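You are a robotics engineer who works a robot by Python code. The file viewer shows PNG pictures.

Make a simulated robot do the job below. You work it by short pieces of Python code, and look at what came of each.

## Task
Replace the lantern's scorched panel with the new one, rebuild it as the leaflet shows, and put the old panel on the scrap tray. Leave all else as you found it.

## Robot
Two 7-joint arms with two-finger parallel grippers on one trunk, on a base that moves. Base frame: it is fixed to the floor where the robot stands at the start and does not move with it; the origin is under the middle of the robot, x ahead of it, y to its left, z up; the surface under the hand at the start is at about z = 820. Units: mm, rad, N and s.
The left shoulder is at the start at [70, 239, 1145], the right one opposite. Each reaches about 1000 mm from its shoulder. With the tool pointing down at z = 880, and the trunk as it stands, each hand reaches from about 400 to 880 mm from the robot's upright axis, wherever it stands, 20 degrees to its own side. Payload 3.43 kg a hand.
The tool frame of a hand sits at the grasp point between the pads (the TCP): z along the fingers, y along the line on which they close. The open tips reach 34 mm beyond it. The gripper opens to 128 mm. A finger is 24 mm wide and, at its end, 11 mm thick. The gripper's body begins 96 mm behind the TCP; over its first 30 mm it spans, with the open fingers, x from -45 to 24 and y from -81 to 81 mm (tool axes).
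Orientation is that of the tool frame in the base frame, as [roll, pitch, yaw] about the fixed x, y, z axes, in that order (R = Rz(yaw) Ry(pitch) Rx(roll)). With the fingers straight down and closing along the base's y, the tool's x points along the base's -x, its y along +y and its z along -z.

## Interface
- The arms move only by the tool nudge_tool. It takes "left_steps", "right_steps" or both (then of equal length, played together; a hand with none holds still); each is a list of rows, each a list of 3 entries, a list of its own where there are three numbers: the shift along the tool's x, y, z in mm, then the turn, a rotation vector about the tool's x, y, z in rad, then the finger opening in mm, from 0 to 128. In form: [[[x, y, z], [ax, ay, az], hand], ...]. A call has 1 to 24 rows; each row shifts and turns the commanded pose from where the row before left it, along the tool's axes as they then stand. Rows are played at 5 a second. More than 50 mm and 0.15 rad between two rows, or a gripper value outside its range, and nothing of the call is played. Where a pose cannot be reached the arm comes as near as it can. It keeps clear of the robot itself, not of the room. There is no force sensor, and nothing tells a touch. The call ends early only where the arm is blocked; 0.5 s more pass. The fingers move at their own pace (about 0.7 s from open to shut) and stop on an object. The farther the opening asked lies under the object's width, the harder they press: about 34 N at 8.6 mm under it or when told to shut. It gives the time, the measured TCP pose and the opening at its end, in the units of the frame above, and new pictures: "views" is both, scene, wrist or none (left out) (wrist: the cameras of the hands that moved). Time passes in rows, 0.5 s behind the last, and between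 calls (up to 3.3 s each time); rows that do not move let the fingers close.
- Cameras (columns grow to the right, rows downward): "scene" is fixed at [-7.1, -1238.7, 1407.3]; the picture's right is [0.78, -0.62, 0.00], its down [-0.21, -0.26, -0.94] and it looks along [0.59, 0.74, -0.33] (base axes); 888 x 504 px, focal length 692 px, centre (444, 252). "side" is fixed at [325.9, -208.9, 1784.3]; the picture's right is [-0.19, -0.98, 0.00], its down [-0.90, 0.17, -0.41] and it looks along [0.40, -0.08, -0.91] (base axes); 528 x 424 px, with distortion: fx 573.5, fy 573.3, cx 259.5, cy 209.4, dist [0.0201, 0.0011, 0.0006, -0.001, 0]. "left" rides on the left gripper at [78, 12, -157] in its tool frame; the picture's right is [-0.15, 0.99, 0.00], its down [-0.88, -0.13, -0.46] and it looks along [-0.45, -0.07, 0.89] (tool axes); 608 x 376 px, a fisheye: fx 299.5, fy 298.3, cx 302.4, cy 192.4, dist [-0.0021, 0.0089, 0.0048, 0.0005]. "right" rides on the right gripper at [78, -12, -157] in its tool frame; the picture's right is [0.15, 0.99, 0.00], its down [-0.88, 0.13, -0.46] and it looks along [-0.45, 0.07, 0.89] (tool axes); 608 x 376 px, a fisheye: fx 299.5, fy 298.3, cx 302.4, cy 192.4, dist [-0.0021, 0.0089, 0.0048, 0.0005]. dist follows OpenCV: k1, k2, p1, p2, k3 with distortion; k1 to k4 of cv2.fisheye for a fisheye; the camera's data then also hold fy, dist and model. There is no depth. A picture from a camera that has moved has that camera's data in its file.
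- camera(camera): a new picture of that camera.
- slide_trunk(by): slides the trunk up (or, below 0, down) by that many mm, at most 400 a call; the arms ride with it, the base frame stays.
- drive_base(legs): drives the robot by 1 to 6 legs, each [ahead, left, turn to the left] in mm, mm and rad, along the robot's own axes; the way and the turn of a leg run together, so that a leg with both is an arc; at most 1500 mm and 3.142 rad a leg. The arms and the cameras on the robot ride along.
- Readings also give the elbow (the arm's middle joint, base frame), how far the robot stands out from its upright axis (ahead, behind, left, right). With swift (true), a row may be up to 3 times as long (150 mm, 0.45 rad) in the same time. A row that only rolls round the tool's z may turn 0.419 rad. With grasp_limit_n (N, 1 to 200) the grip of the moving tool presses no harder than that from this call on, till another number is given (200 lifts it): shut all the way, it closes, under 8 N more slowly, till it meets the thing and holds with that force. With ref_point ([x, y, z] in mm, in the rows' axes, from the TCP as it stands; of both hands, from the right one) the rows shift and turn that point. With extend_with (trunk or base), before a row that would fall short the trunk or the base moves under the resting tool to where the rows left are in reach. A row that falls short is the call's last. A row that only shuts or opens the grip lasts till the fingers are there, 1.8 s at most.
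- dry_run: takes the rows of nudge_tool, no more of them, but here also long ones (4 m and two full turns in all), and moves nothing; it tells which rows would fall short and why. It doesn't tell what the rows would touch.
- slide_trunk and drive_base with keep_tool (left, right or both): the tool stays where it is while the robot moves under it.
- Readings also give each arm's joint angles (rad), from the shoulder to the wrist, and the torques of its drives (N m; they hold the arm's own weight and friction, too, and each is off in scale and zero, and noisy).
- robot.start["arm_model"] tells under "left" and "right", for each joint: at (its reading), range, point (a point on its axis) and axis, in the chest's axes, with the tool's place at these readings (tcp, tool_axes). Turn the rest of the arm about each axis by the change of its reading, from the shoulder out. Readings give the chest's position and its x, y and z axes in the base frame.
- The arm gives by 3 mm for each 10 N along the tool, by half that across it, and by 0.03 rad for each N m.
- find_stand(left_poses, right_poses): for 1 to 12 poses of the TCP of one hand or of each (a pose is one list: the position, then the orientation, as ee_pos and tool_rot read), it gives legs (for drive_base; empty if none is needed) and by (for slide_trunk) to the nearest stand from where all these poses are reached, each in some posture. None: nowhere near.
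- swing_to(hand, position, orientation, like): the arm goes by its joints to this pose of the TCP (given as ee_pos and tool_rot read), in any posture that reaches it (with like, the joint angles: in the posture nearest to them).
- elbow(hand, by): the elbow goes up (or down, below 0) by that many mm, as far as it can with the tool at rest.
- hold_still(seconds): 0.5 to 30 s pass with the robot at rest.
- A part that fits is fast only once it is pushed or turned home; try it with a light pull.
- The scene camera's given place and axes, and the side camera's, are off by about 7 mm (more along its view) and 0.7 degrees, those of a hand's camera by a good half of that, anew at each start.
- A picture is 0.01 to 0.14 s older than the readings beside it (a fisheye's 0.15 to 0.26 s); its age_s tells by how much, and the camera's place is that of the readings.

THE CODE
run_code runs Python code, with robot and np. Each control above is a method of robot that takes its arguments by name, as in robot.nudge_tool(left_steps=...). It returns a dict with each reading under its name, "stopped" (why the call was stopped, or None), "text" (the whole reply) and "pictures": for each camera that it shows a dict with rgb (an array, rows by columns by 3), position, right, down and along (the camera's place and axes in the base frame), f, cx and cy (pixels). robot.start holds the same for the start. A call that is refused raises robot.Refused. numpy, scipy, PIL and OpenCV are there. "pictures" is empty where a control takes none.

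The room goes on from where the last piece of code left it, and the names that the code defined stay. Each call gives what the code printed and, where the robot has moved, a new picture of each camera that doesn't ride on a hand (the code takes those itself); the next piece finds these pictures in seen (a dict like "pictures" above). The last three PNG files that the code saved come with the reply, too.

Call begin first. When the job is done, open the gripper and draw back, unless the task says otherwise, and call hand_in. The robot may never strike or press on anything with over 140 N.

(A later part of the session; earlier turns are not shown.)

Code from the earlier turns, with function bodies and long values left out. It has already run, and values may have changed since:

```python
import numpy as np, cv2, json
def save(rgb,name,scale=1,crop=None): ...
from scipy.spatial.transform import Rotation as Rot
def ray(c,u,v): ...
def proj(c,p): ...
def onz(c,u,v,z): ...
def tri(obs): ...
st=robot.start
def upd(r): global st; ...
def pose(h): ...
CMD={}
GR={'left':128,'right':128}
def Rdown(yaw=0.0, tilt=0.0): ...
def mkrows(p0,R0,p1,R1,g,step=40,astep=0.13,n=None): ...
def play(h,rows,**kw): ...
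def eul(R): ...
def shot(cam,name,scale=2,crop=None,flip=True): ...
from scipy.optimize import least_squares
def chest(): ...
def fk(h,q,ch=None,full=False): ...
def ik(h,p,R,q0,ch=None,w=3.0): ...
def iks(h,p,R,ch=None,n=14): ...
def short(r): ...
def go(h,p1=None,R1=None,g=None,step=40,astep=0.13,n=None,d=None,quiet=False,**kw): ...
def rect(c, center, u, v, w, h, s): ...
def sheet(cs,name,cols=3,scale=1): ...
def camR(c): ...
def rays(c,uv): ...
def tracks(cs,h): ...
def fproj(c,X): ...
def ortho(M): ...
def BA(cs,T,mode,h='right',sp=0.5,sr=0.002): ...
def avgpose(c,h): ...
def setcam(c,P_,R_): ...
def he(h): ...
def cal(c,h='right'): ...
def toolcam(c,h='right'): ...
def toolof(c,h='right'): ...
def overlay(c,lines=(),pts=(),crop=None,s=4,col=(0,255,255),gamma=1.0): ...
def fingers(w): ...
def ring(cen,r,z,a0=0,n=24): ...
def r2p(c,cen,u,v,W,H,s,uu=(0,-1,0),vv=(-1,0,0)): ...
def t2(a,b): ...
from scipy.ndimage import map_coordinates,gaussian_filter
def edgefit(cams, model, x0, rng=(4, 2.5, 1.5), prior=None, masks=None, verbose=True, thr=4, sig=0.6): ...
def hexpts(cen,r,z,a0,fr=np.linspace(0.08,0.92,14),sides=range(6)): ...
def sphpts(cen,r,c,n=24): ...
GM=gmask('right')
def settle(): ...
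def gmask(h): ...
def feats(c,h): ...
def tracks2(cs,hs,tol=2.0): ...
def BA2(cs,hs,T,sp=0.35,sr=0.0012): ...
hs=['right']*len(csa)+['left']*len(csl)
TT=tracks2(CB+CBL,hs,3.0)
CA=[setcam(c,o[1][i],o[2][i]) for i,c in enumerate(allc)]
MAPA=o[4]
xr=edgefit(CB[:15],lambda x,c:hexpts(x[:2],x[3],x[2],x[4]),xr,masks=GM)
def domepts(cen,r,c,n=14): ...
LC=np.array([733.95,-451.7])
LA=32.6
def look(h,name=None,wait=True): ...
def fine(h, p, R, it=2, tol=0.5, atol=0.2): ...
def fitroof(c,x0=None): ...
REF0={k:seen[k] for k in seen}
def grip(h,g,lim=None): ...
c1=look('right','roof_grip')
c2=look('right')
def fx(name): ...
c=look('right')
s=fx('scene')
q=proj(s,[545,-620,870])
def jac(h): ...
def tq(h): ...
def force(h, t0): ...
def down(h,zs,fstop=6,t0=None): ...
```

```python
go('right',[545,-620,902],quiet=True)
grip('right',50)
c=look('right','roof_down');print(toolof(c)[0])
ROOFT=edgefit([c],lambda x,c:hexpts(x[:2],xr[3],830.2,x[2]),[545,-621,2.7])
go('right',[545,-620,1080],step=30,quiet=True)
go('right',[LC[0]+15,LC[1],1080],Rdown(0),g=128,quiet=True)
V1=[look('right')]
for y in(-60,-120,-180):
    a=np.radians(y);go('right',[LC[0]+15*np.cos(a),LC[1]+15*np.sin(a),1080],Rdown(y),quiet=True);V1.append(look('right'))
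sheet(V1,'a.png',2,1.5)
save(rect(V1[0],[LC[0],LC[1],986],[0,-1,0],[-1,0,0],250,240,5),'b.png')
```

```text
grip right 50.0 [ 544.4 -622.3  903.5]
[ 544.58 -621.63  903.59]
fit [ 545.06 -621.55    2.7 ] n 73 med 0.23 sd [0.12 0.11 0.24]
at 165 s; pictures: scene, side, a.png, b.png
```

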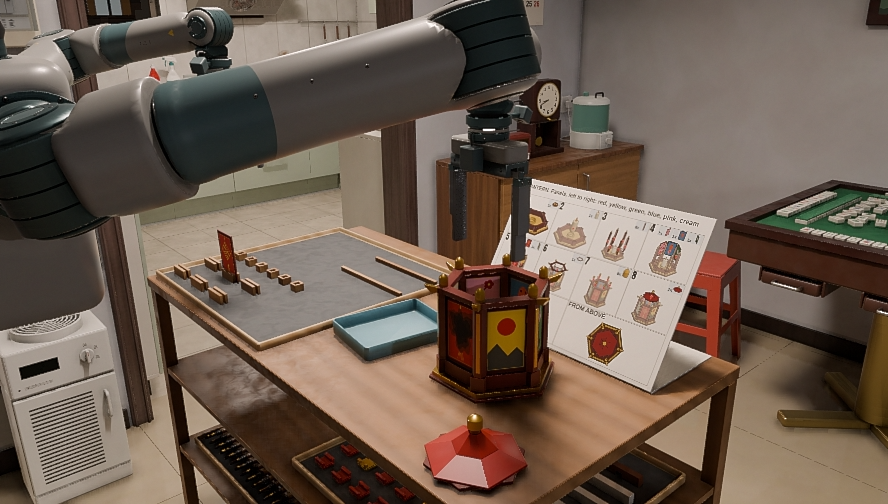

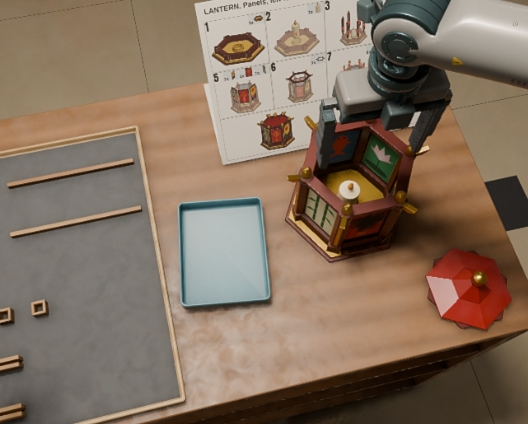

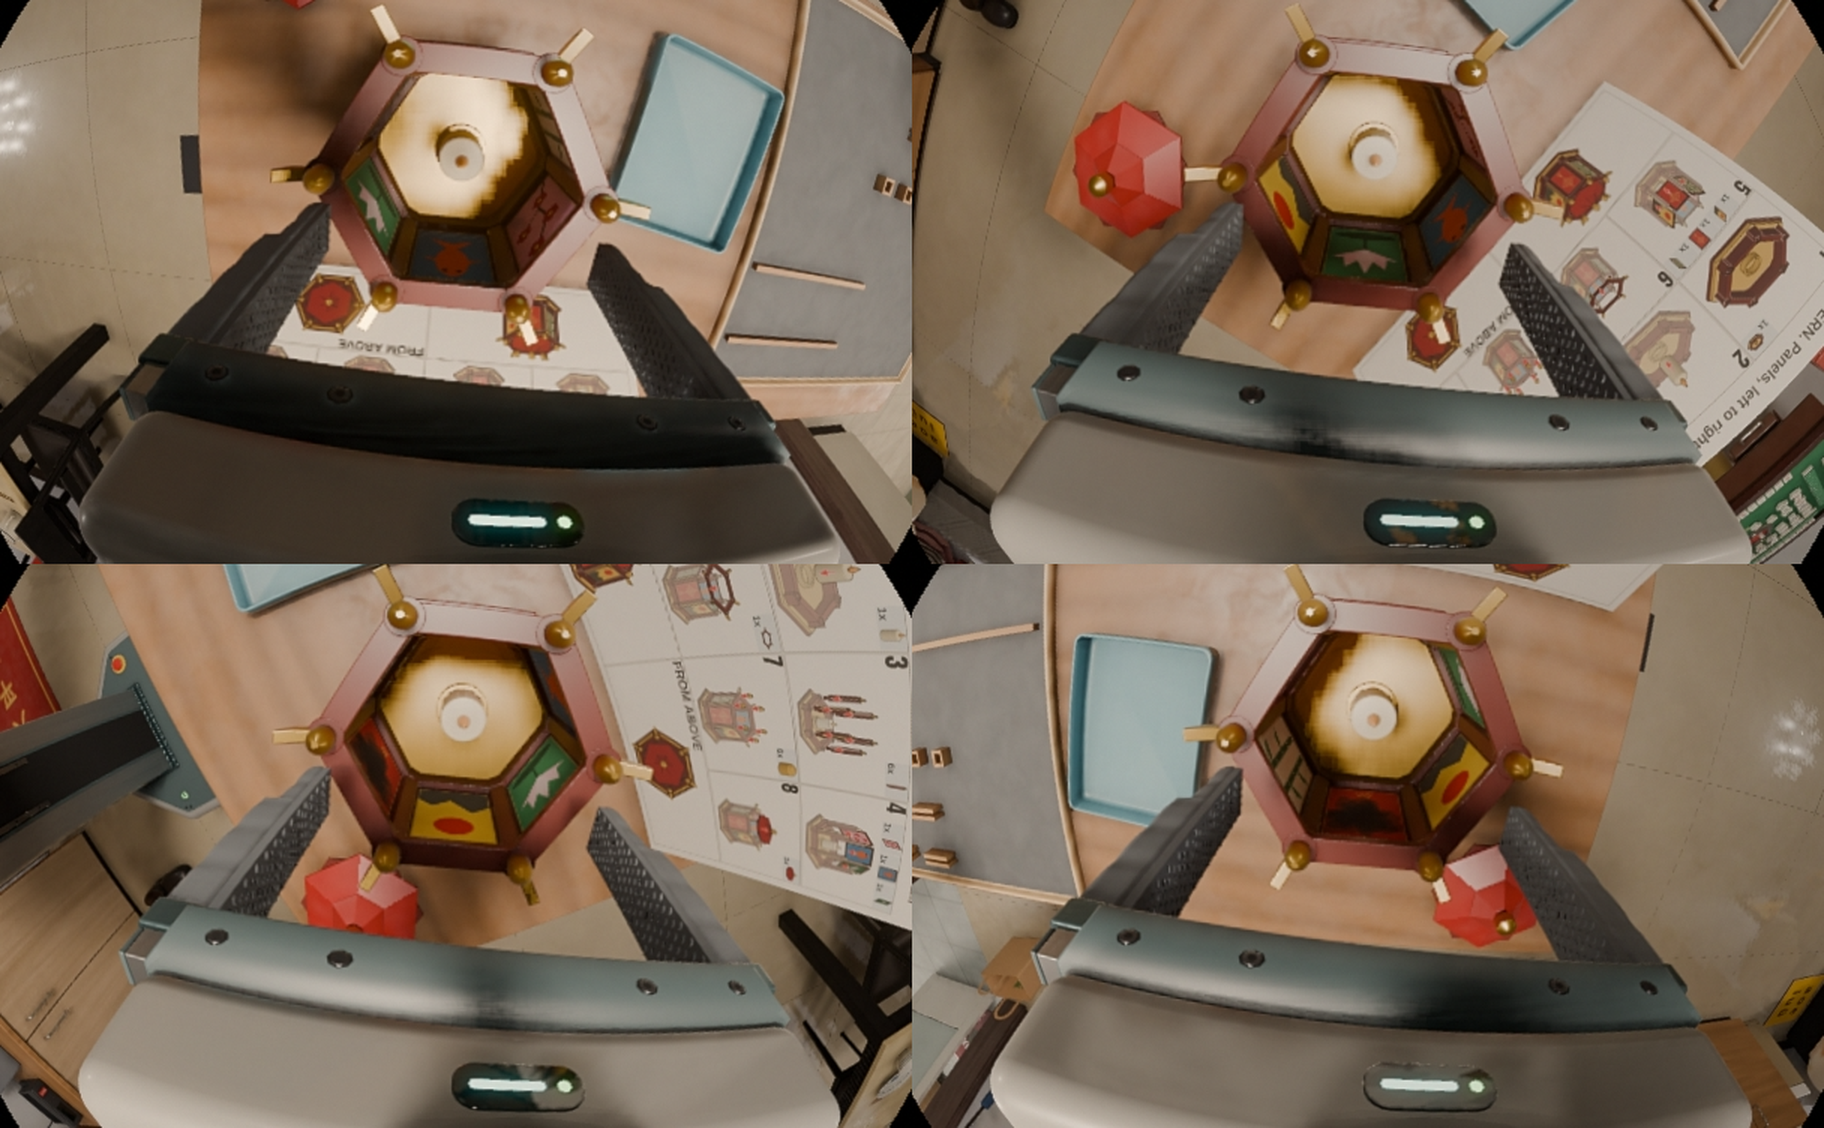

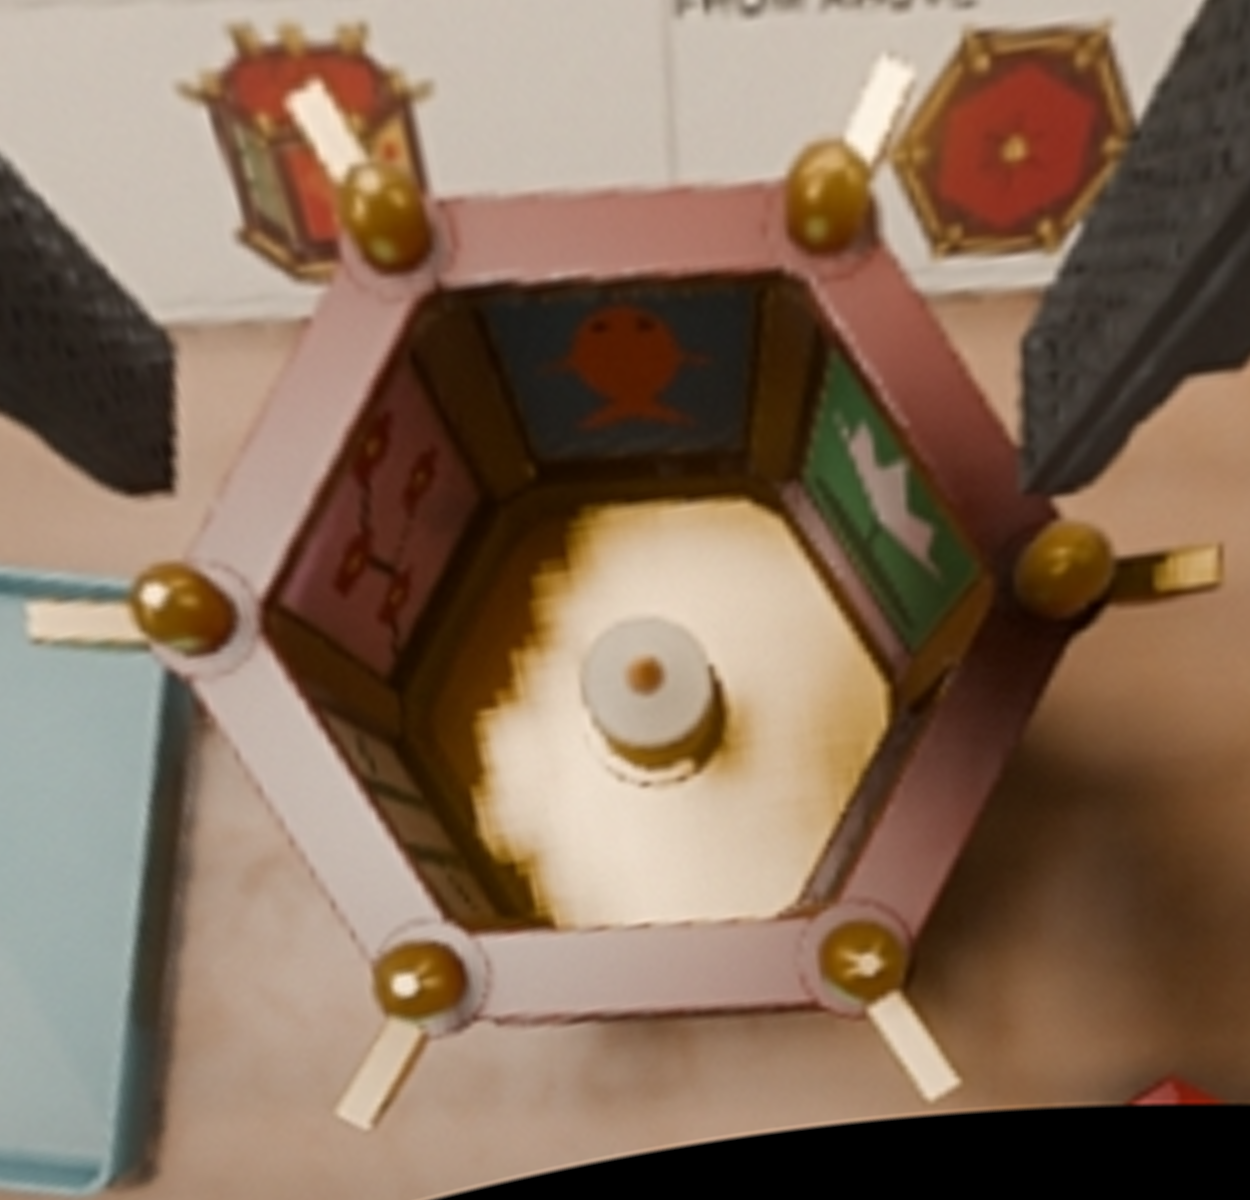

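```python
FR=np.linspace(.2,.8,12)
def ringmodel(cen,a,z,ri,ro):
    A=hexpts(cen,ri,z,a,FR);B=hexpts(cen,ro,z,a,FR);return np.vstack([A[0],B[0]]),np.vstack([A[1],B[1]])
xg=edgefit(V1,lambda x,c:ringmodel(x[:2],x[2],x[3],x[4],x[5]),[LC[0],LC[1],32.6,986,74.3,95.2],masks=GM,rng=(2.5,1.5,1.5))
def fmask(c,h='right'):
    # mask without the fingers at their present opening
    m=np.full((376,608),255,np.uint8);tc=toolcam(c,h);w=c['w']
    for s in(1,-1):
        for z0,z1,t in((10,35,12),(-96,10,20)):
            pts=[[x,s*(w/2+y),z] for x in(-13,13) for y in(-0.5,t) for z in(z0,z1)]
            cv2.fillConvexPoly(m,cv2.convexHull(proj(tc,pts).astype(np.int32)),0)
    poly=[[0,376],[95,222],[510,262],[608,376]] if h=='right' else [[0,376],[88,292],[520,240],[608,376]]
    cv2.fillPoly(m,[np.array(poly,np.int32)],0)
    return cv2.erode(m,np.ones((5,5),np.uint8))
def fitring(c,h='right',x0=None,verbose=True,z=None,rng=(3,2,1.5)):
    x0=[LC[0],LC[1],LA] if x0 is None else x0
    return edgefit([c],lambda x,c:ringmodel(x[:2],x[2],xg[3] if z is None else z,xg[4],xg[5]),x0,masks=fmask(c,h),rng=rng,verbose=verbose)
for c in V1: fitring(c)
def cappos(k,lc=None,la=None):
    lc=LC if lc is None else lc;la=LA if la is None else la
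    a=np.radians(la+60*k);return lc+85.15*np.array([np.cos(a),np.sin(a)])
YAW={0:-147.4,1:-87.4,2:-27.4,3:-147.4,4:-87.4,5:-27.4}
k=3;xy=cappos(k)
go('right',[*xy,1050],Rdown(YAW[k]),g=36)
c=look('right');x=fitring(c);print('tool rel',toolof(c)[0][:2]-cappos(k,x[:2],x[2]))
save(overlay(c,[ring(x[:2],r_,xg[3],x[2],6) for r_ in xg[4:]],crop=(130,0,480,270),s=4),'a.png')
```

```text
fit [ 734.23 -452.05   32.72  984.25   75.33   95.48] n 473 med 0.33 sd [0.06 0.06 0.14 0.25 0.09 0.11]
fit [ 734.27 -452.     32.81] n 137 med 0.2 sd [0.08 0.09 0.21]
fit [ 733.92 -451.88   32.54] n 126 med 0.28 sd [0.11 0.1  0.26]
fit [ 733.83 -453.16   32.57] n 131 med 0.33 sd [0.11 0.1  0.28]
fit [ 734.35 -451.98   32.95] n 131 med 0.35 sd [0.12 0.11 0.3 ]
right at [ 662.  -497.8 1050.7] err [-0.22 -0.22  0.7 ] rot err(deg) [-0.24 -0.01  0.17] w 84.8
fit [ 734.86 -452.22   32.5 ] n 93 med 0.33 sd [0.13 0.12 0.31]
tool rel [-1.61  0.25]
at 167 s; pictures: scene, side, a.png
```

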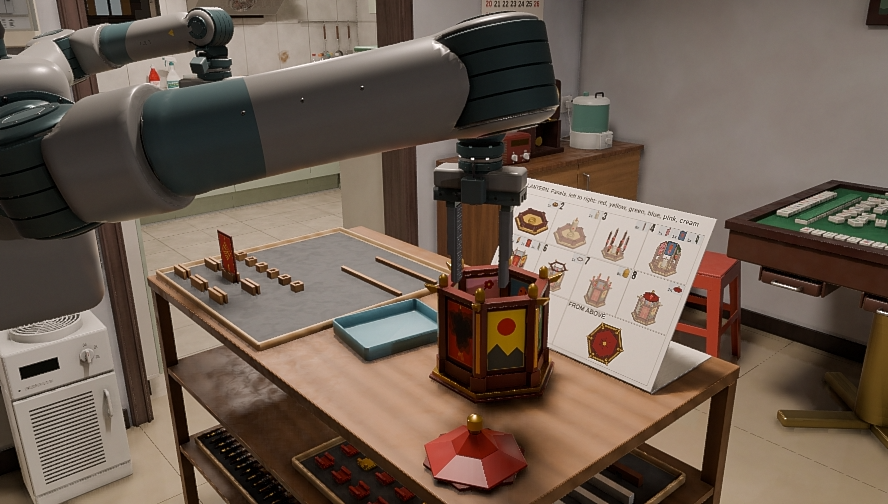

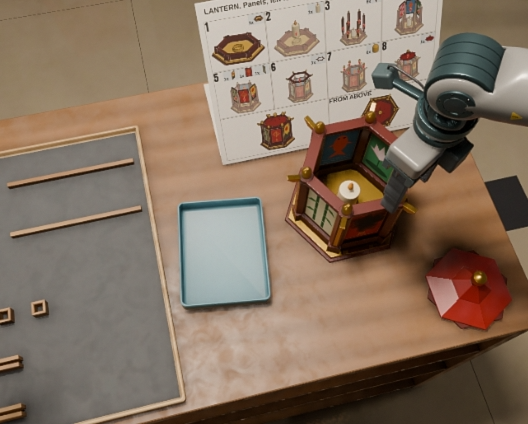

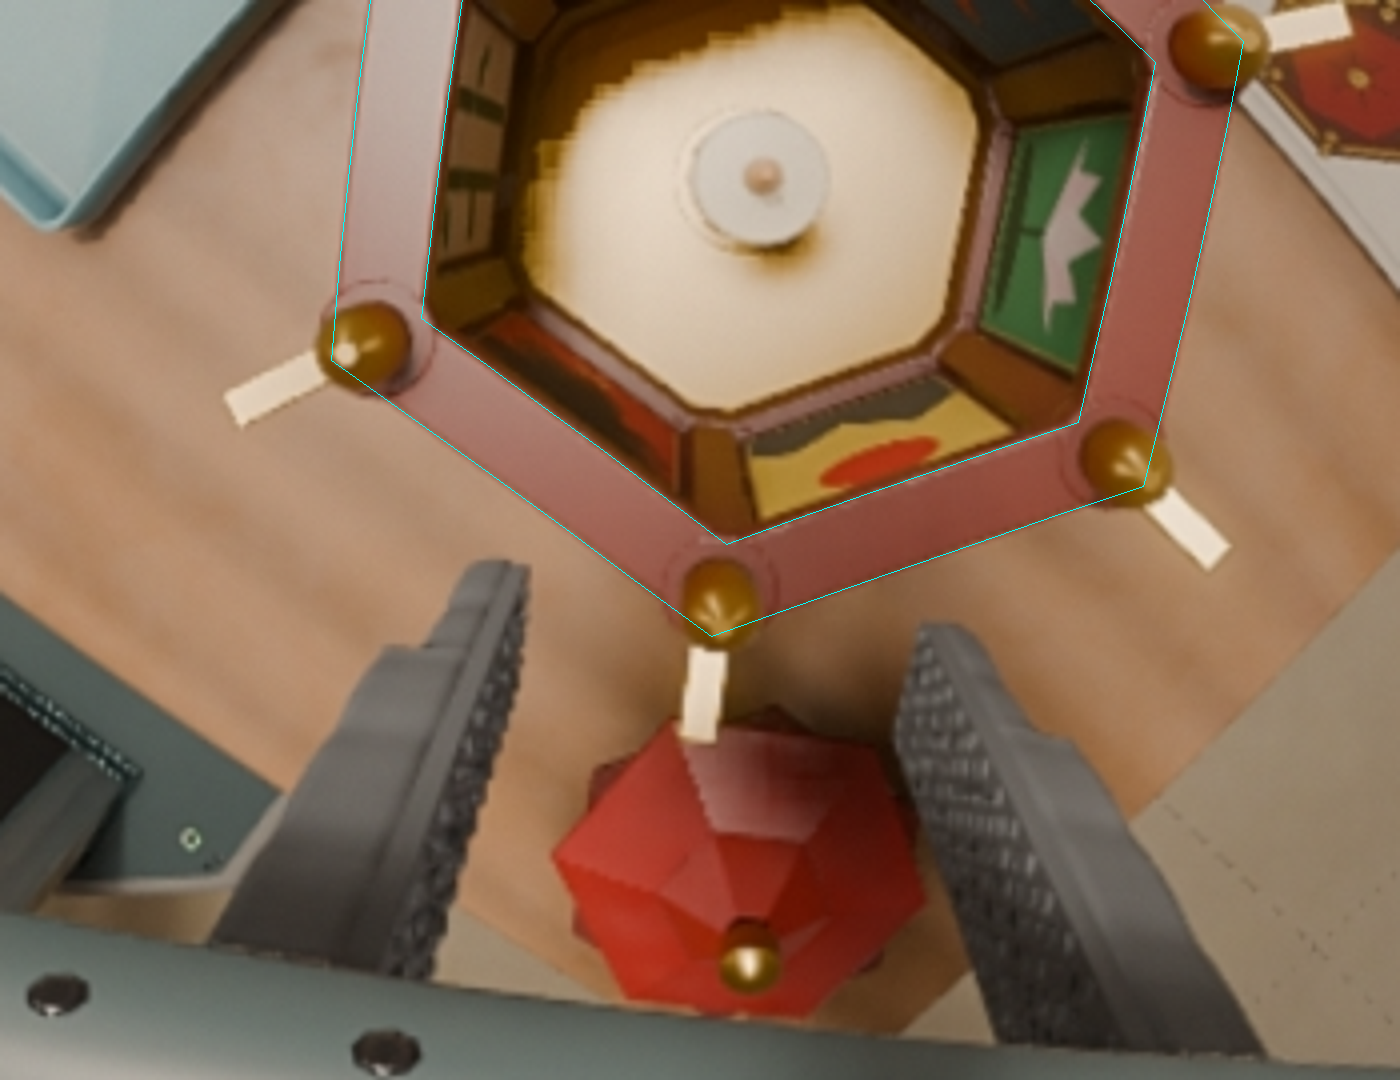

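```python
xg=edgefit(V1,lambda x,c:ringmodel(x[:2],x[2],985.5,x[3],x[4]),[LC[0],LC[1],32.6,74.3,95.2],masks=GM,rng=(2.5,1.5,1.5));xg=np.r_[xg[:3],985.5,xg[3:]]
grip('right',34)
go('right',[*xy,1024],step=8)
c=look('right');x=fitring(c);print('tool',toolof(c)[0],'rel',toolof(c)[0][:2]-cappos(k,x[:2],x[2]),toolof(c)[0][:2]-xy)
def tqm(h,n=3):
    return np.mean([ (upd(robot.hold_still(seconds=0.5)),tq(h))[1] for i in range(n)],0)
def Fm(h,t0,n=3):
    return np.linalg.lstsq(jac(h)[:,:3],tqm(h,n)-t0,rcond=None)[0].round(1)
t0=tqm('right')
sA=fx('scene');dA=fx('side')
grip('right',0,25)
c1=look('right','cap3_grip');print(toolof(c1)[0],Fm('right',t0));fitring(c1)
for i in range(2):
    go('right',d=[0,0,2],step=1);print(Fm('right',t0))
c2=look('right');print(toolof(c2)[0]);fitring(c2)
s=fx('scene')
save(np.hstack([overlay(x,crop=(220,100,400,240),s=5) for x in(c1,c2)]),'a.png')
save(np.hstack([overlay(x,crop=(415,245,575,410),s=5,gamma=0.7) for x in(sA,s)]),'b.png')
```

```text
fit [ 734.04 -452.11   32.72   75.04   95.01] n 493 med 0.39 sd [0.06 0.07 0.15 0.07 0.08]
grip right 33.9 [ 661.  -496.7 1051. ]
right at [ 661.2 -498.7 1024. ] err [-1.02 -1.12  0.  ] rot err(deg) [-0.15  0.17  0.12] w 33.9
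fit [ 734.33 -452.38   32.88] n 81 med 0.32 sd [0.1  0.13 0.26]
tool [ 661.67 -498.78 1024.55] rel [-1.15 -0.17] [-0.54 -1.2 ]
grip right 15.0 [ 661.  -498.5 1024.2]
[ 661.79 -498.6  1024.37] [0.2 0.2 0.3]
fit [ 734.56 -452.1    32.71] n 86 med 0.32 sd [0.1  0.12 0.27]
right at [ 662.3 -497.3 1027.7] err [0.08 0.28 1.7 ] rot err(deg) [0.13 0.08 0.17] w 15.0
[0.3 0.8 3.1]
right at [ 661.6 -497.5 1029.7] err [-0.62  0.08  1.7 ] rot err(deg) [-0.    0.07  0.12] w 15.0
[0.3 1.  2.9]
[ 661.03 -497.72 1029.49]
fit [ 732.4  -451.9    32.03] n 63 med 0.4 sd [0.12 0.12 0.38]
at 181 s; pictures: scene, side, a.png, b.png
```

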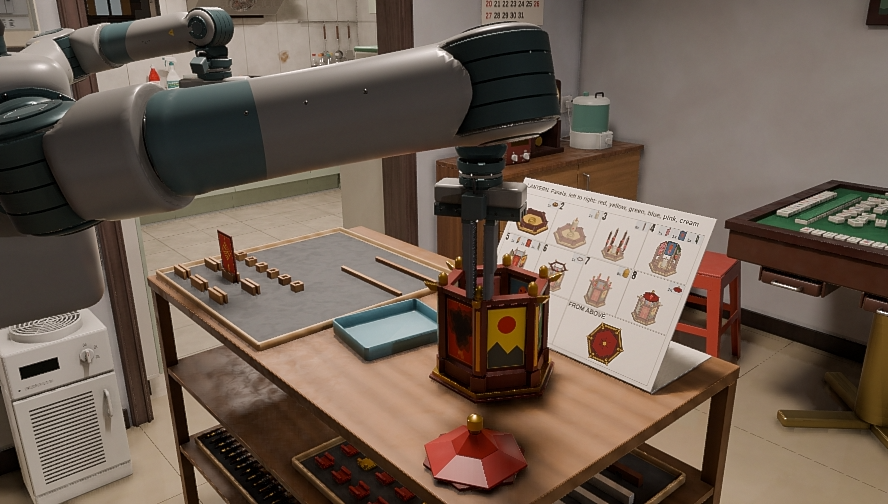

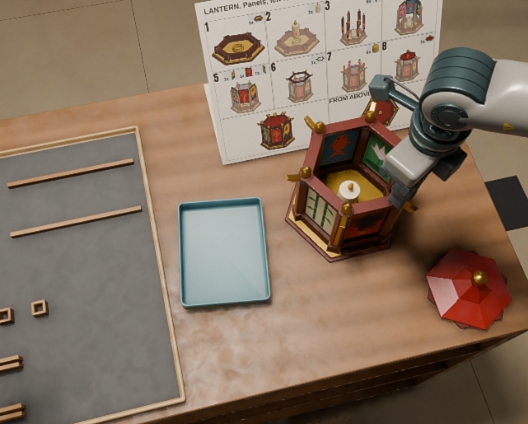

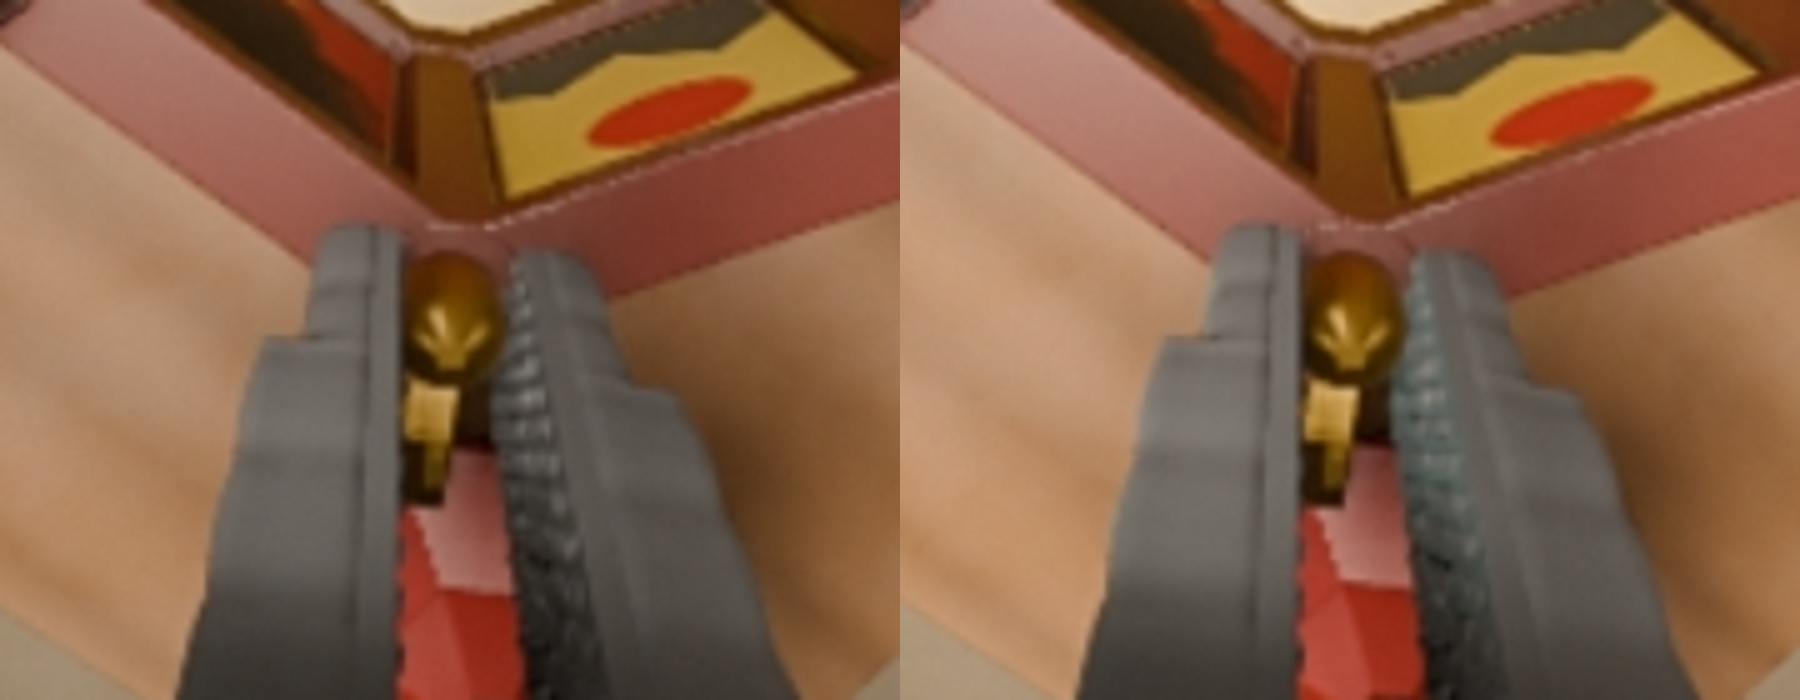

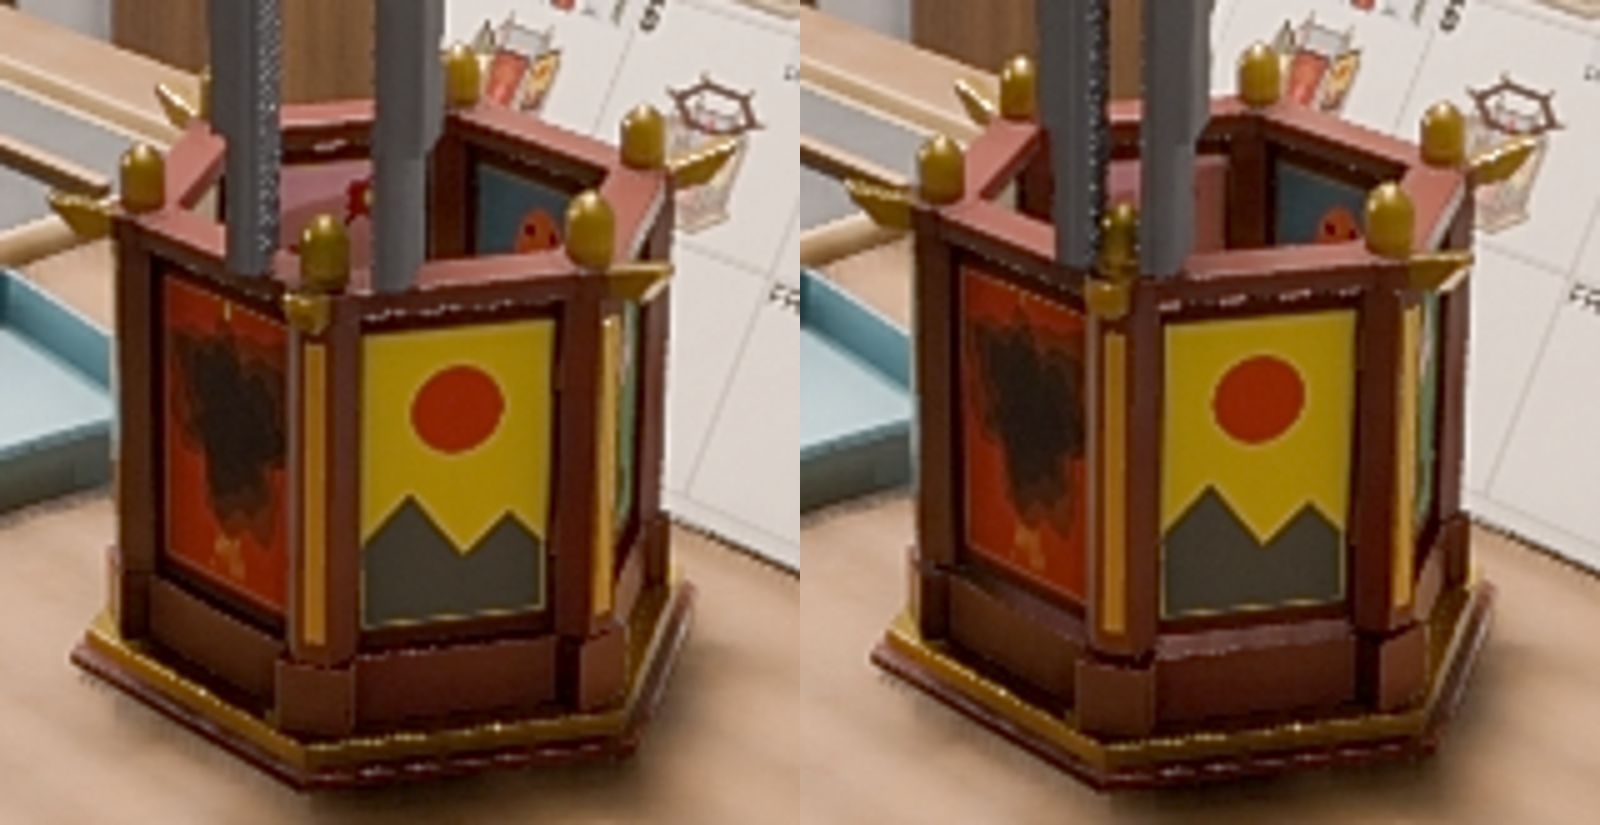

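```python
for z in(1026,1024,1022.5,1021):
    go('right',[*xy,z],step=1);print(Fm('right',t0))
c2=look('right');print(toolof(c2)[0]);fitring(c2)
s=fx('scene')
save(np.hstack([overlay(x,crop=(415,245,575,410),s=5,gamma=0.7) for x in(sA,s)]),'b.png')
```

```text
right at [ 662.3 -497.  1026.9] err [0.08 0.58 0.9 ] rot err(deg) [0.05 0.1  0.  ] w 15.0
[0.4 0.6 2. ]
right at [ 660.5 -496.8 1026.5] err [-1.72  0.78  2.5 ] rot err(deg) [-0.25  0.11  0.17] w 15.0
[ 0.5  0.6 -2.4]
right at [ 660.8 -497.1 1026.5] err [-1.42  0.48  4.  ] rot err(deg) [-0.07  0.16  0.12] w 15.0
[ 0.2  0.9 -4.1]
right at [ 660.5 -496.7 1026.5] err [-1.72  0.88  5.5 ] rot err(deg) [-0.14  0.05  0.12] w 15.0
[ 0.4  1.4 -9.1]
[ 660.99 -496.9  1026.13]
fit [ 733.7  -451.34   32.27] n 87 med 0.43 sd [0.13 0.15 0.39]
at 191 s; pictures: scene, side, b.png
```

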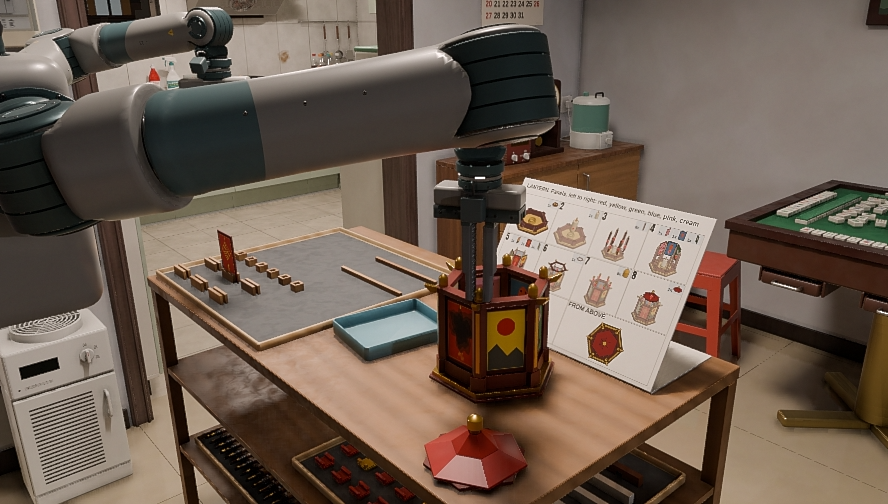

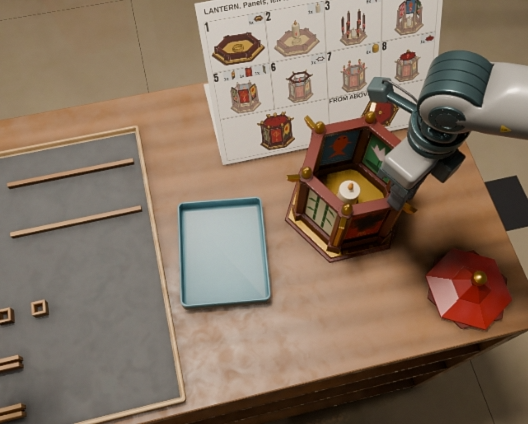

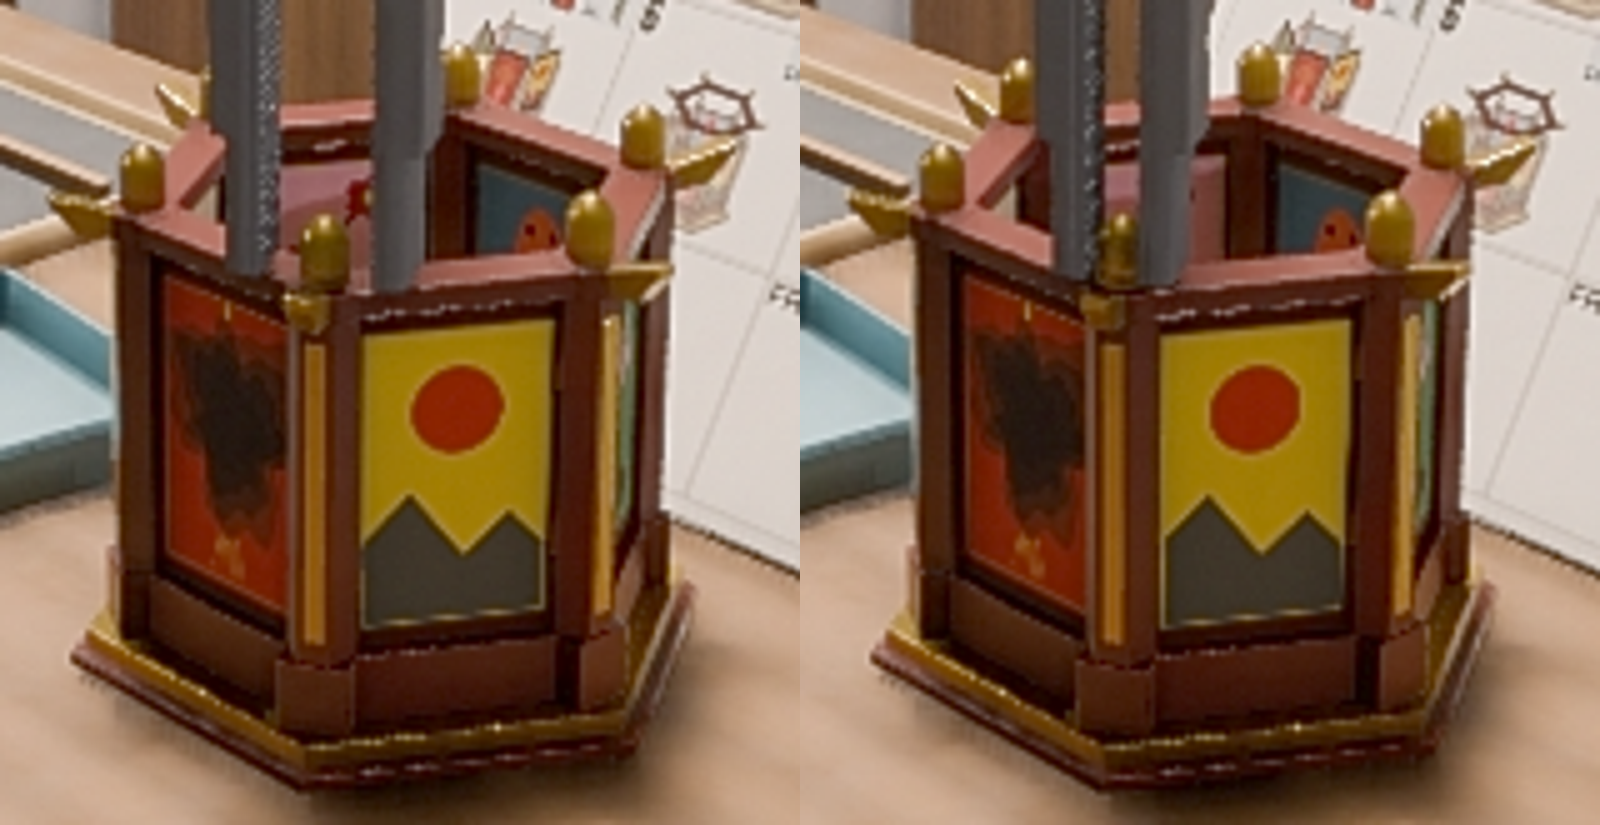

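```python
def shift(a,b,box):
    x0,y0,x1,y1=[int(v) for v in box]
    g=lambda c:gaussian_filter(np.sqrt(c['rgb'].astype(np.float32)).sum(2),0.7)
    A=g(a)[y0:y1,x0:x1];B=g(b)
    W=np.array([[1,0,x0],[0,1,y0]],np.float32)
    try: cc,W=cv2.findTransformECC(A,B,W,cv2.MOTION_TRANSLATION,(3,60,1e-5),None,1)
    except cv2.error: return None
    return np.array([W[0,2]-x0,W[1,2]-y0,cc])
SB={'sun':(490,312,525,342),'mount':(488,340,523,366),'base':(432,378,545,402),'capR':(525,280,552,306),'capL':(424,270,450,296),'red':(448,310,472,362),'capFar':(535,263,564,285)}
def scenecheck(a,b):
    for n,bx in SB.items(): print(n,shift(a,b,bx),end='; ')
    print()
scenecheck(sA,s)
print('cap in hand',shift(c1,c2,(301,148,320,178)),'ring in hand',shift(c1,c2,(230,105,280,150)),shift(c1,c2,(335,105,390,150)))
save(np.hstack([overlay(x,crop=(270,120,350,210),s=10,gamma=0.7) for x in(c1,c2)]),'a.png')
save(np.hstack([overlay(x,crop=(455,275,505,325),s=14,gamma=0.6) for x in(sA,s)]),'b.png')
```

```text
sun [-0.46 -0.    0.99]; mount [-0.33  0.07  0.99]; base [-0.02 -0.05  1.  ]; capR [-0.19 -0.14  0.99]; capL [-0.04 -0.02  1.  ]; red [-0.07 -0.09  0.99]; capFar [-0.04 -0.01  0.99]; 
cap in hand [-0.01  0.05  1.  ] ring in hand [-0.47 -0.68  1.  ] [-0.13  0.37  0.99]
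at 191 s; pictures: a.png, b.png
```

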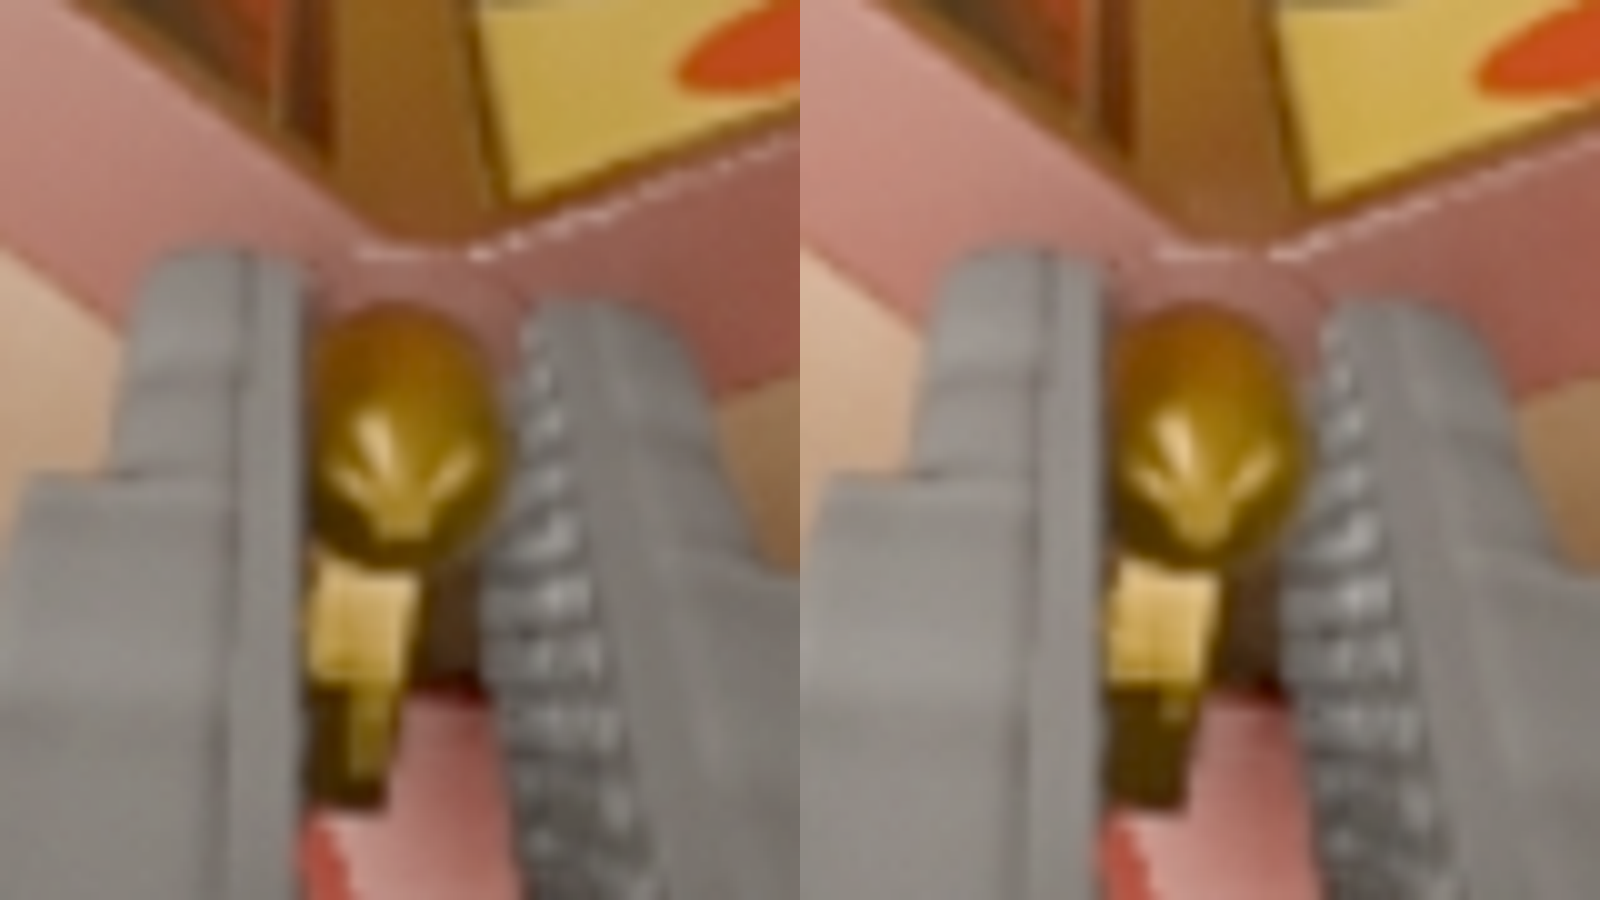

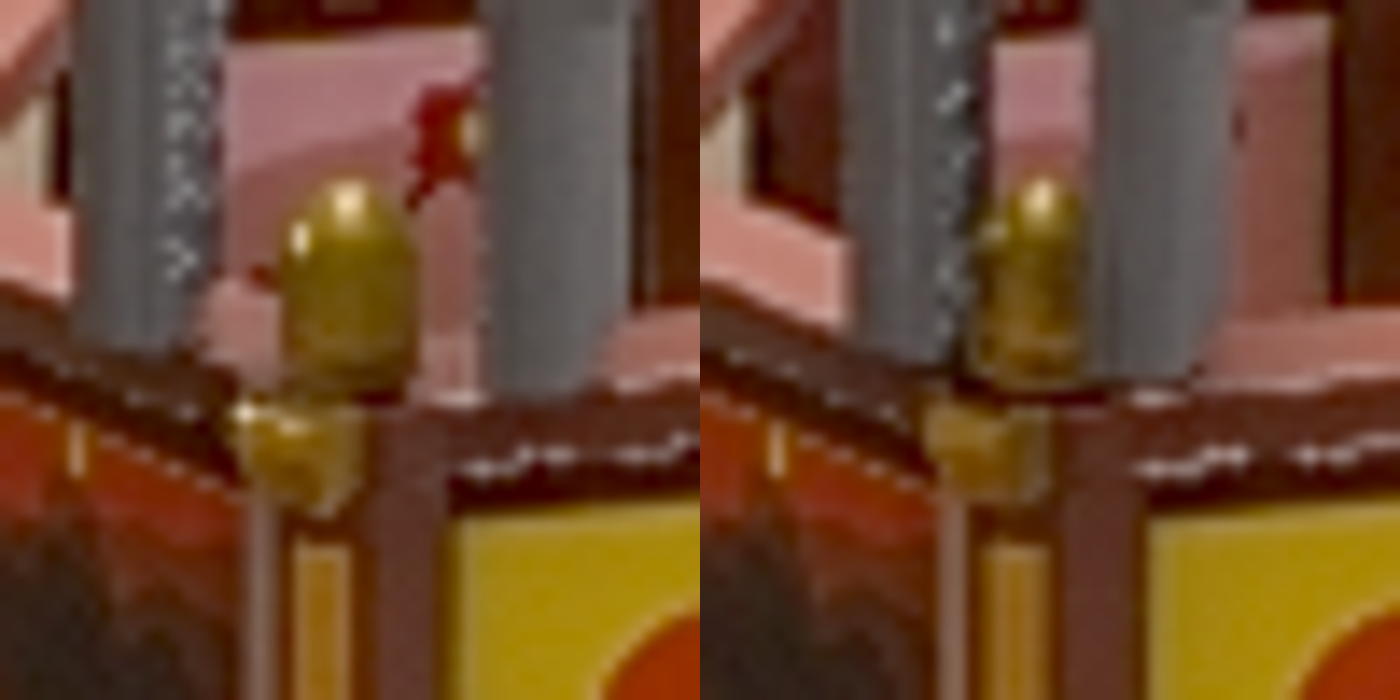

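```python
FA=[feats(c,h) for c,h in zip(CA,hs)]
MP=[];MD=[];MI=[]
for X,t in zip(MAPA,TT):
    if np.hypot(X[0]-LC[0],X[1]-LC[1])<135 and X[2]>826: continue
    if np.hypot(X[0]-550,X[1]-280)<50 and X[2]>845: continue
    e=[np.linalg.norm(proj(CA[i],X)-[u,v]) for i,u,v in t]
    good=[o_ for o_,e_ in zip(t,e) if e_<0.6]
    if len(good)<3 or X[2]<700 and X[0]<420: continue
    for i,u,v in good:
        for j in np.where(np.abs(FA[i][0]-[u,v]).max(1)<0.02)[0]: MD.append(FA[i][1][j]);MI.append(len(MP))
    MP.append(X)
MP=np.array(MP);MD=np.array(MD);MI=np.array(MI);print(len(MP),len(MD))
def pnp(c,h='right',verbose=True):
    sift=cv2.SIFT_create(contrastThreshold=0.02,enable_precise_upscale=True)
    k_,d=sift.detectAndCompute(cv2.cvtColor(c['rgb'],cv2.COLOR_RGB2GRAY),fmask(c,h))
    d=np.sqrt(d/(d.sum(1,keepdims=True)+1e-9));uv=np.array([x.pt for x in k_])
    q=proj(c,MP);D=np.sqrt(np.maximum(0,2-2*d@MD.T));D[np.linalg.norm(uv[:,None]-q[MI][None],axis=2)>4]=9
    a=D.argmin(1);ok=D.min(1)<0.5;X=MP[MI[a[ok]]];uv=uv[ok]
    p0,R0=toolof(c,h);t,Rr=he(h)
    def cam(x):
        R=Rot.from_rotvec(x[3:]/1000).as_matrix()@R0;return setcam(c,p0+x[:3]+R@t,R@Rr)
    if len(X)<5:
        if verbose: print('pnp: few',len(X))
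        return c
    x=np.zeros(6);w=np.ones(len(X))
    for it in range(4):
        s=least_squares(lambda x:np.r_[((proj(cam(x),X)-uv)*w[:,None]).ravel()/0.35,x[:3]/0.6,x[3:]/1.3],x);x=s.x
        e=np.linalg.norm(proj(cam(x),X)-uv,axis=1);w=1/np.sqrt(1+(e/0.5)**2)**(1+it//2)
    if verbose: print('pnp n',len(X),'med',np.median(e).round(2),'corr',x,'sd',np.sqrt(np.diag(np.linalg.inv(s.jac.T@s.jac)))[:3],'tool',p0+x[:3])
    return cam(x)
for c in V1+[c1,c2]: fitring(pnp(c))
```

```text
605 4108
pnp n 72 med 0.29 corr [ 0.11  0.17 -0.44  0.28  0.74  0.19] sd [0.22 0.17 0.27] tool [ 748.02 -450.65 1079.77]
fit [ 733.93 -451.88   32.79] n 137 med 0.2 sd [0.09 0.09 0.21]
pnp n 215 med 0.27 corr [ 0.38 -0.43 -0.45  0.15 -0.33  0.25] sd [0.22 0.21 0.22] tool [ 741.37 -464.15 1080.56]
fit [ 734.02 -452.     32.63] n 132 med 0.25 sd [0.09 0.1  0.25]
pnp n 179 med 0.27 corr [ 0.22  0.96 -0.86  0.38  0.09  0.73] sd [0.17 0.19 0.23] tool [ 726.27 -464.35 1080.58]
fit [ 734.13 -451.66   32.87] n 137 med 0.3 sd [0.09 0.11 0.26]
pnp n 13 med 0.22 corr [-0.16 -0.22 -0.05  1.4   0.73 -0.42] sd [0.38 0.41 0.38] tool [ 717.61 -452.15 1080.6 ]
fit [ 734.37 -452.04   32.9 ] n 129 med 0.38 sd [0.13 0.1  0.3 ]
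pnp n 21 med 0.38 corr [ 0.08  0.21  0.09 -0.46 -0.62  0.81] sd [0.37 0.34 0.44] tool [ 661.88 -498.39 1024.46]
fit [ 734.62 -451.92   32.7 ] n 86 med 0.31 sd [0.1  0.12 0.28]
pnp n 25 med 0.44 corr [-0.26 -0.03 -0.47 -0.39 -0.18  0.77] sd [0.39 0.35 0.45] tool [ 660.73 -496.94 1025.66]
fit [ 733.53 -451.19   32.37] n 86 med 0.4 sd [0.12 0.12 0.31]
at 191 s; pictures: none, as the robot has not moved
```

```python
go('right',[*xy,1024],step=1);print(Fm('right',t0))
sB=fx('scene');dB=fx('side')
go('right',R1=Rdown(YAW[3]+5),astep=0.02);print(tqm('right')-t0)
c3=look('right');fitring(pnp(c3))
s=fx('scene');scenecheck(sB,s)
save(np.hstack([overlay(x,crop=(220,100,400,240),s=5) for x in(c2,c3)]),'a.png')
```

```text
right at [ 661.6 -497.4 1026.1] err [-0.62  0.18  2.1 ] rot err(deg) [-0.13  0.25  0.12] w 15.0
[ 0.4  0.4 -2.6]
right at [ 661.4 -497.  1026.1] err [-0.82  0.58  2.1 ] rot err(deg) [-0.34  0.1  -0.01] w 15.0
[-1.39 -0.59 -0.69 -0.15  0.04 -0.04  0.04]
pnp n 26 med 0.41 corr [-0.49  0.14 -0.48 -0.36  0.52 -0.35] sd [0.38 0.35 0.44] tool [ 660.95 -496.9  1025.51]
fit [ 733.49 -451.05   32.64] n 86 med 0.38 sd [0.11 0.12 0.3 ]
sun [ 0.02 -0.01  0.99]; mount [ 0.02 -0.01  1.  ]; base [-0.02 -0.02  1.  ]; capR [ 0.02 -0.1   0.99]; capL [0.05 0.   1.  ]; red [-0.01 -0.04  0.99]; capFar [-0.   -0.01  1.  ];
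at 196 s; pictures: scene, side, a.png
```

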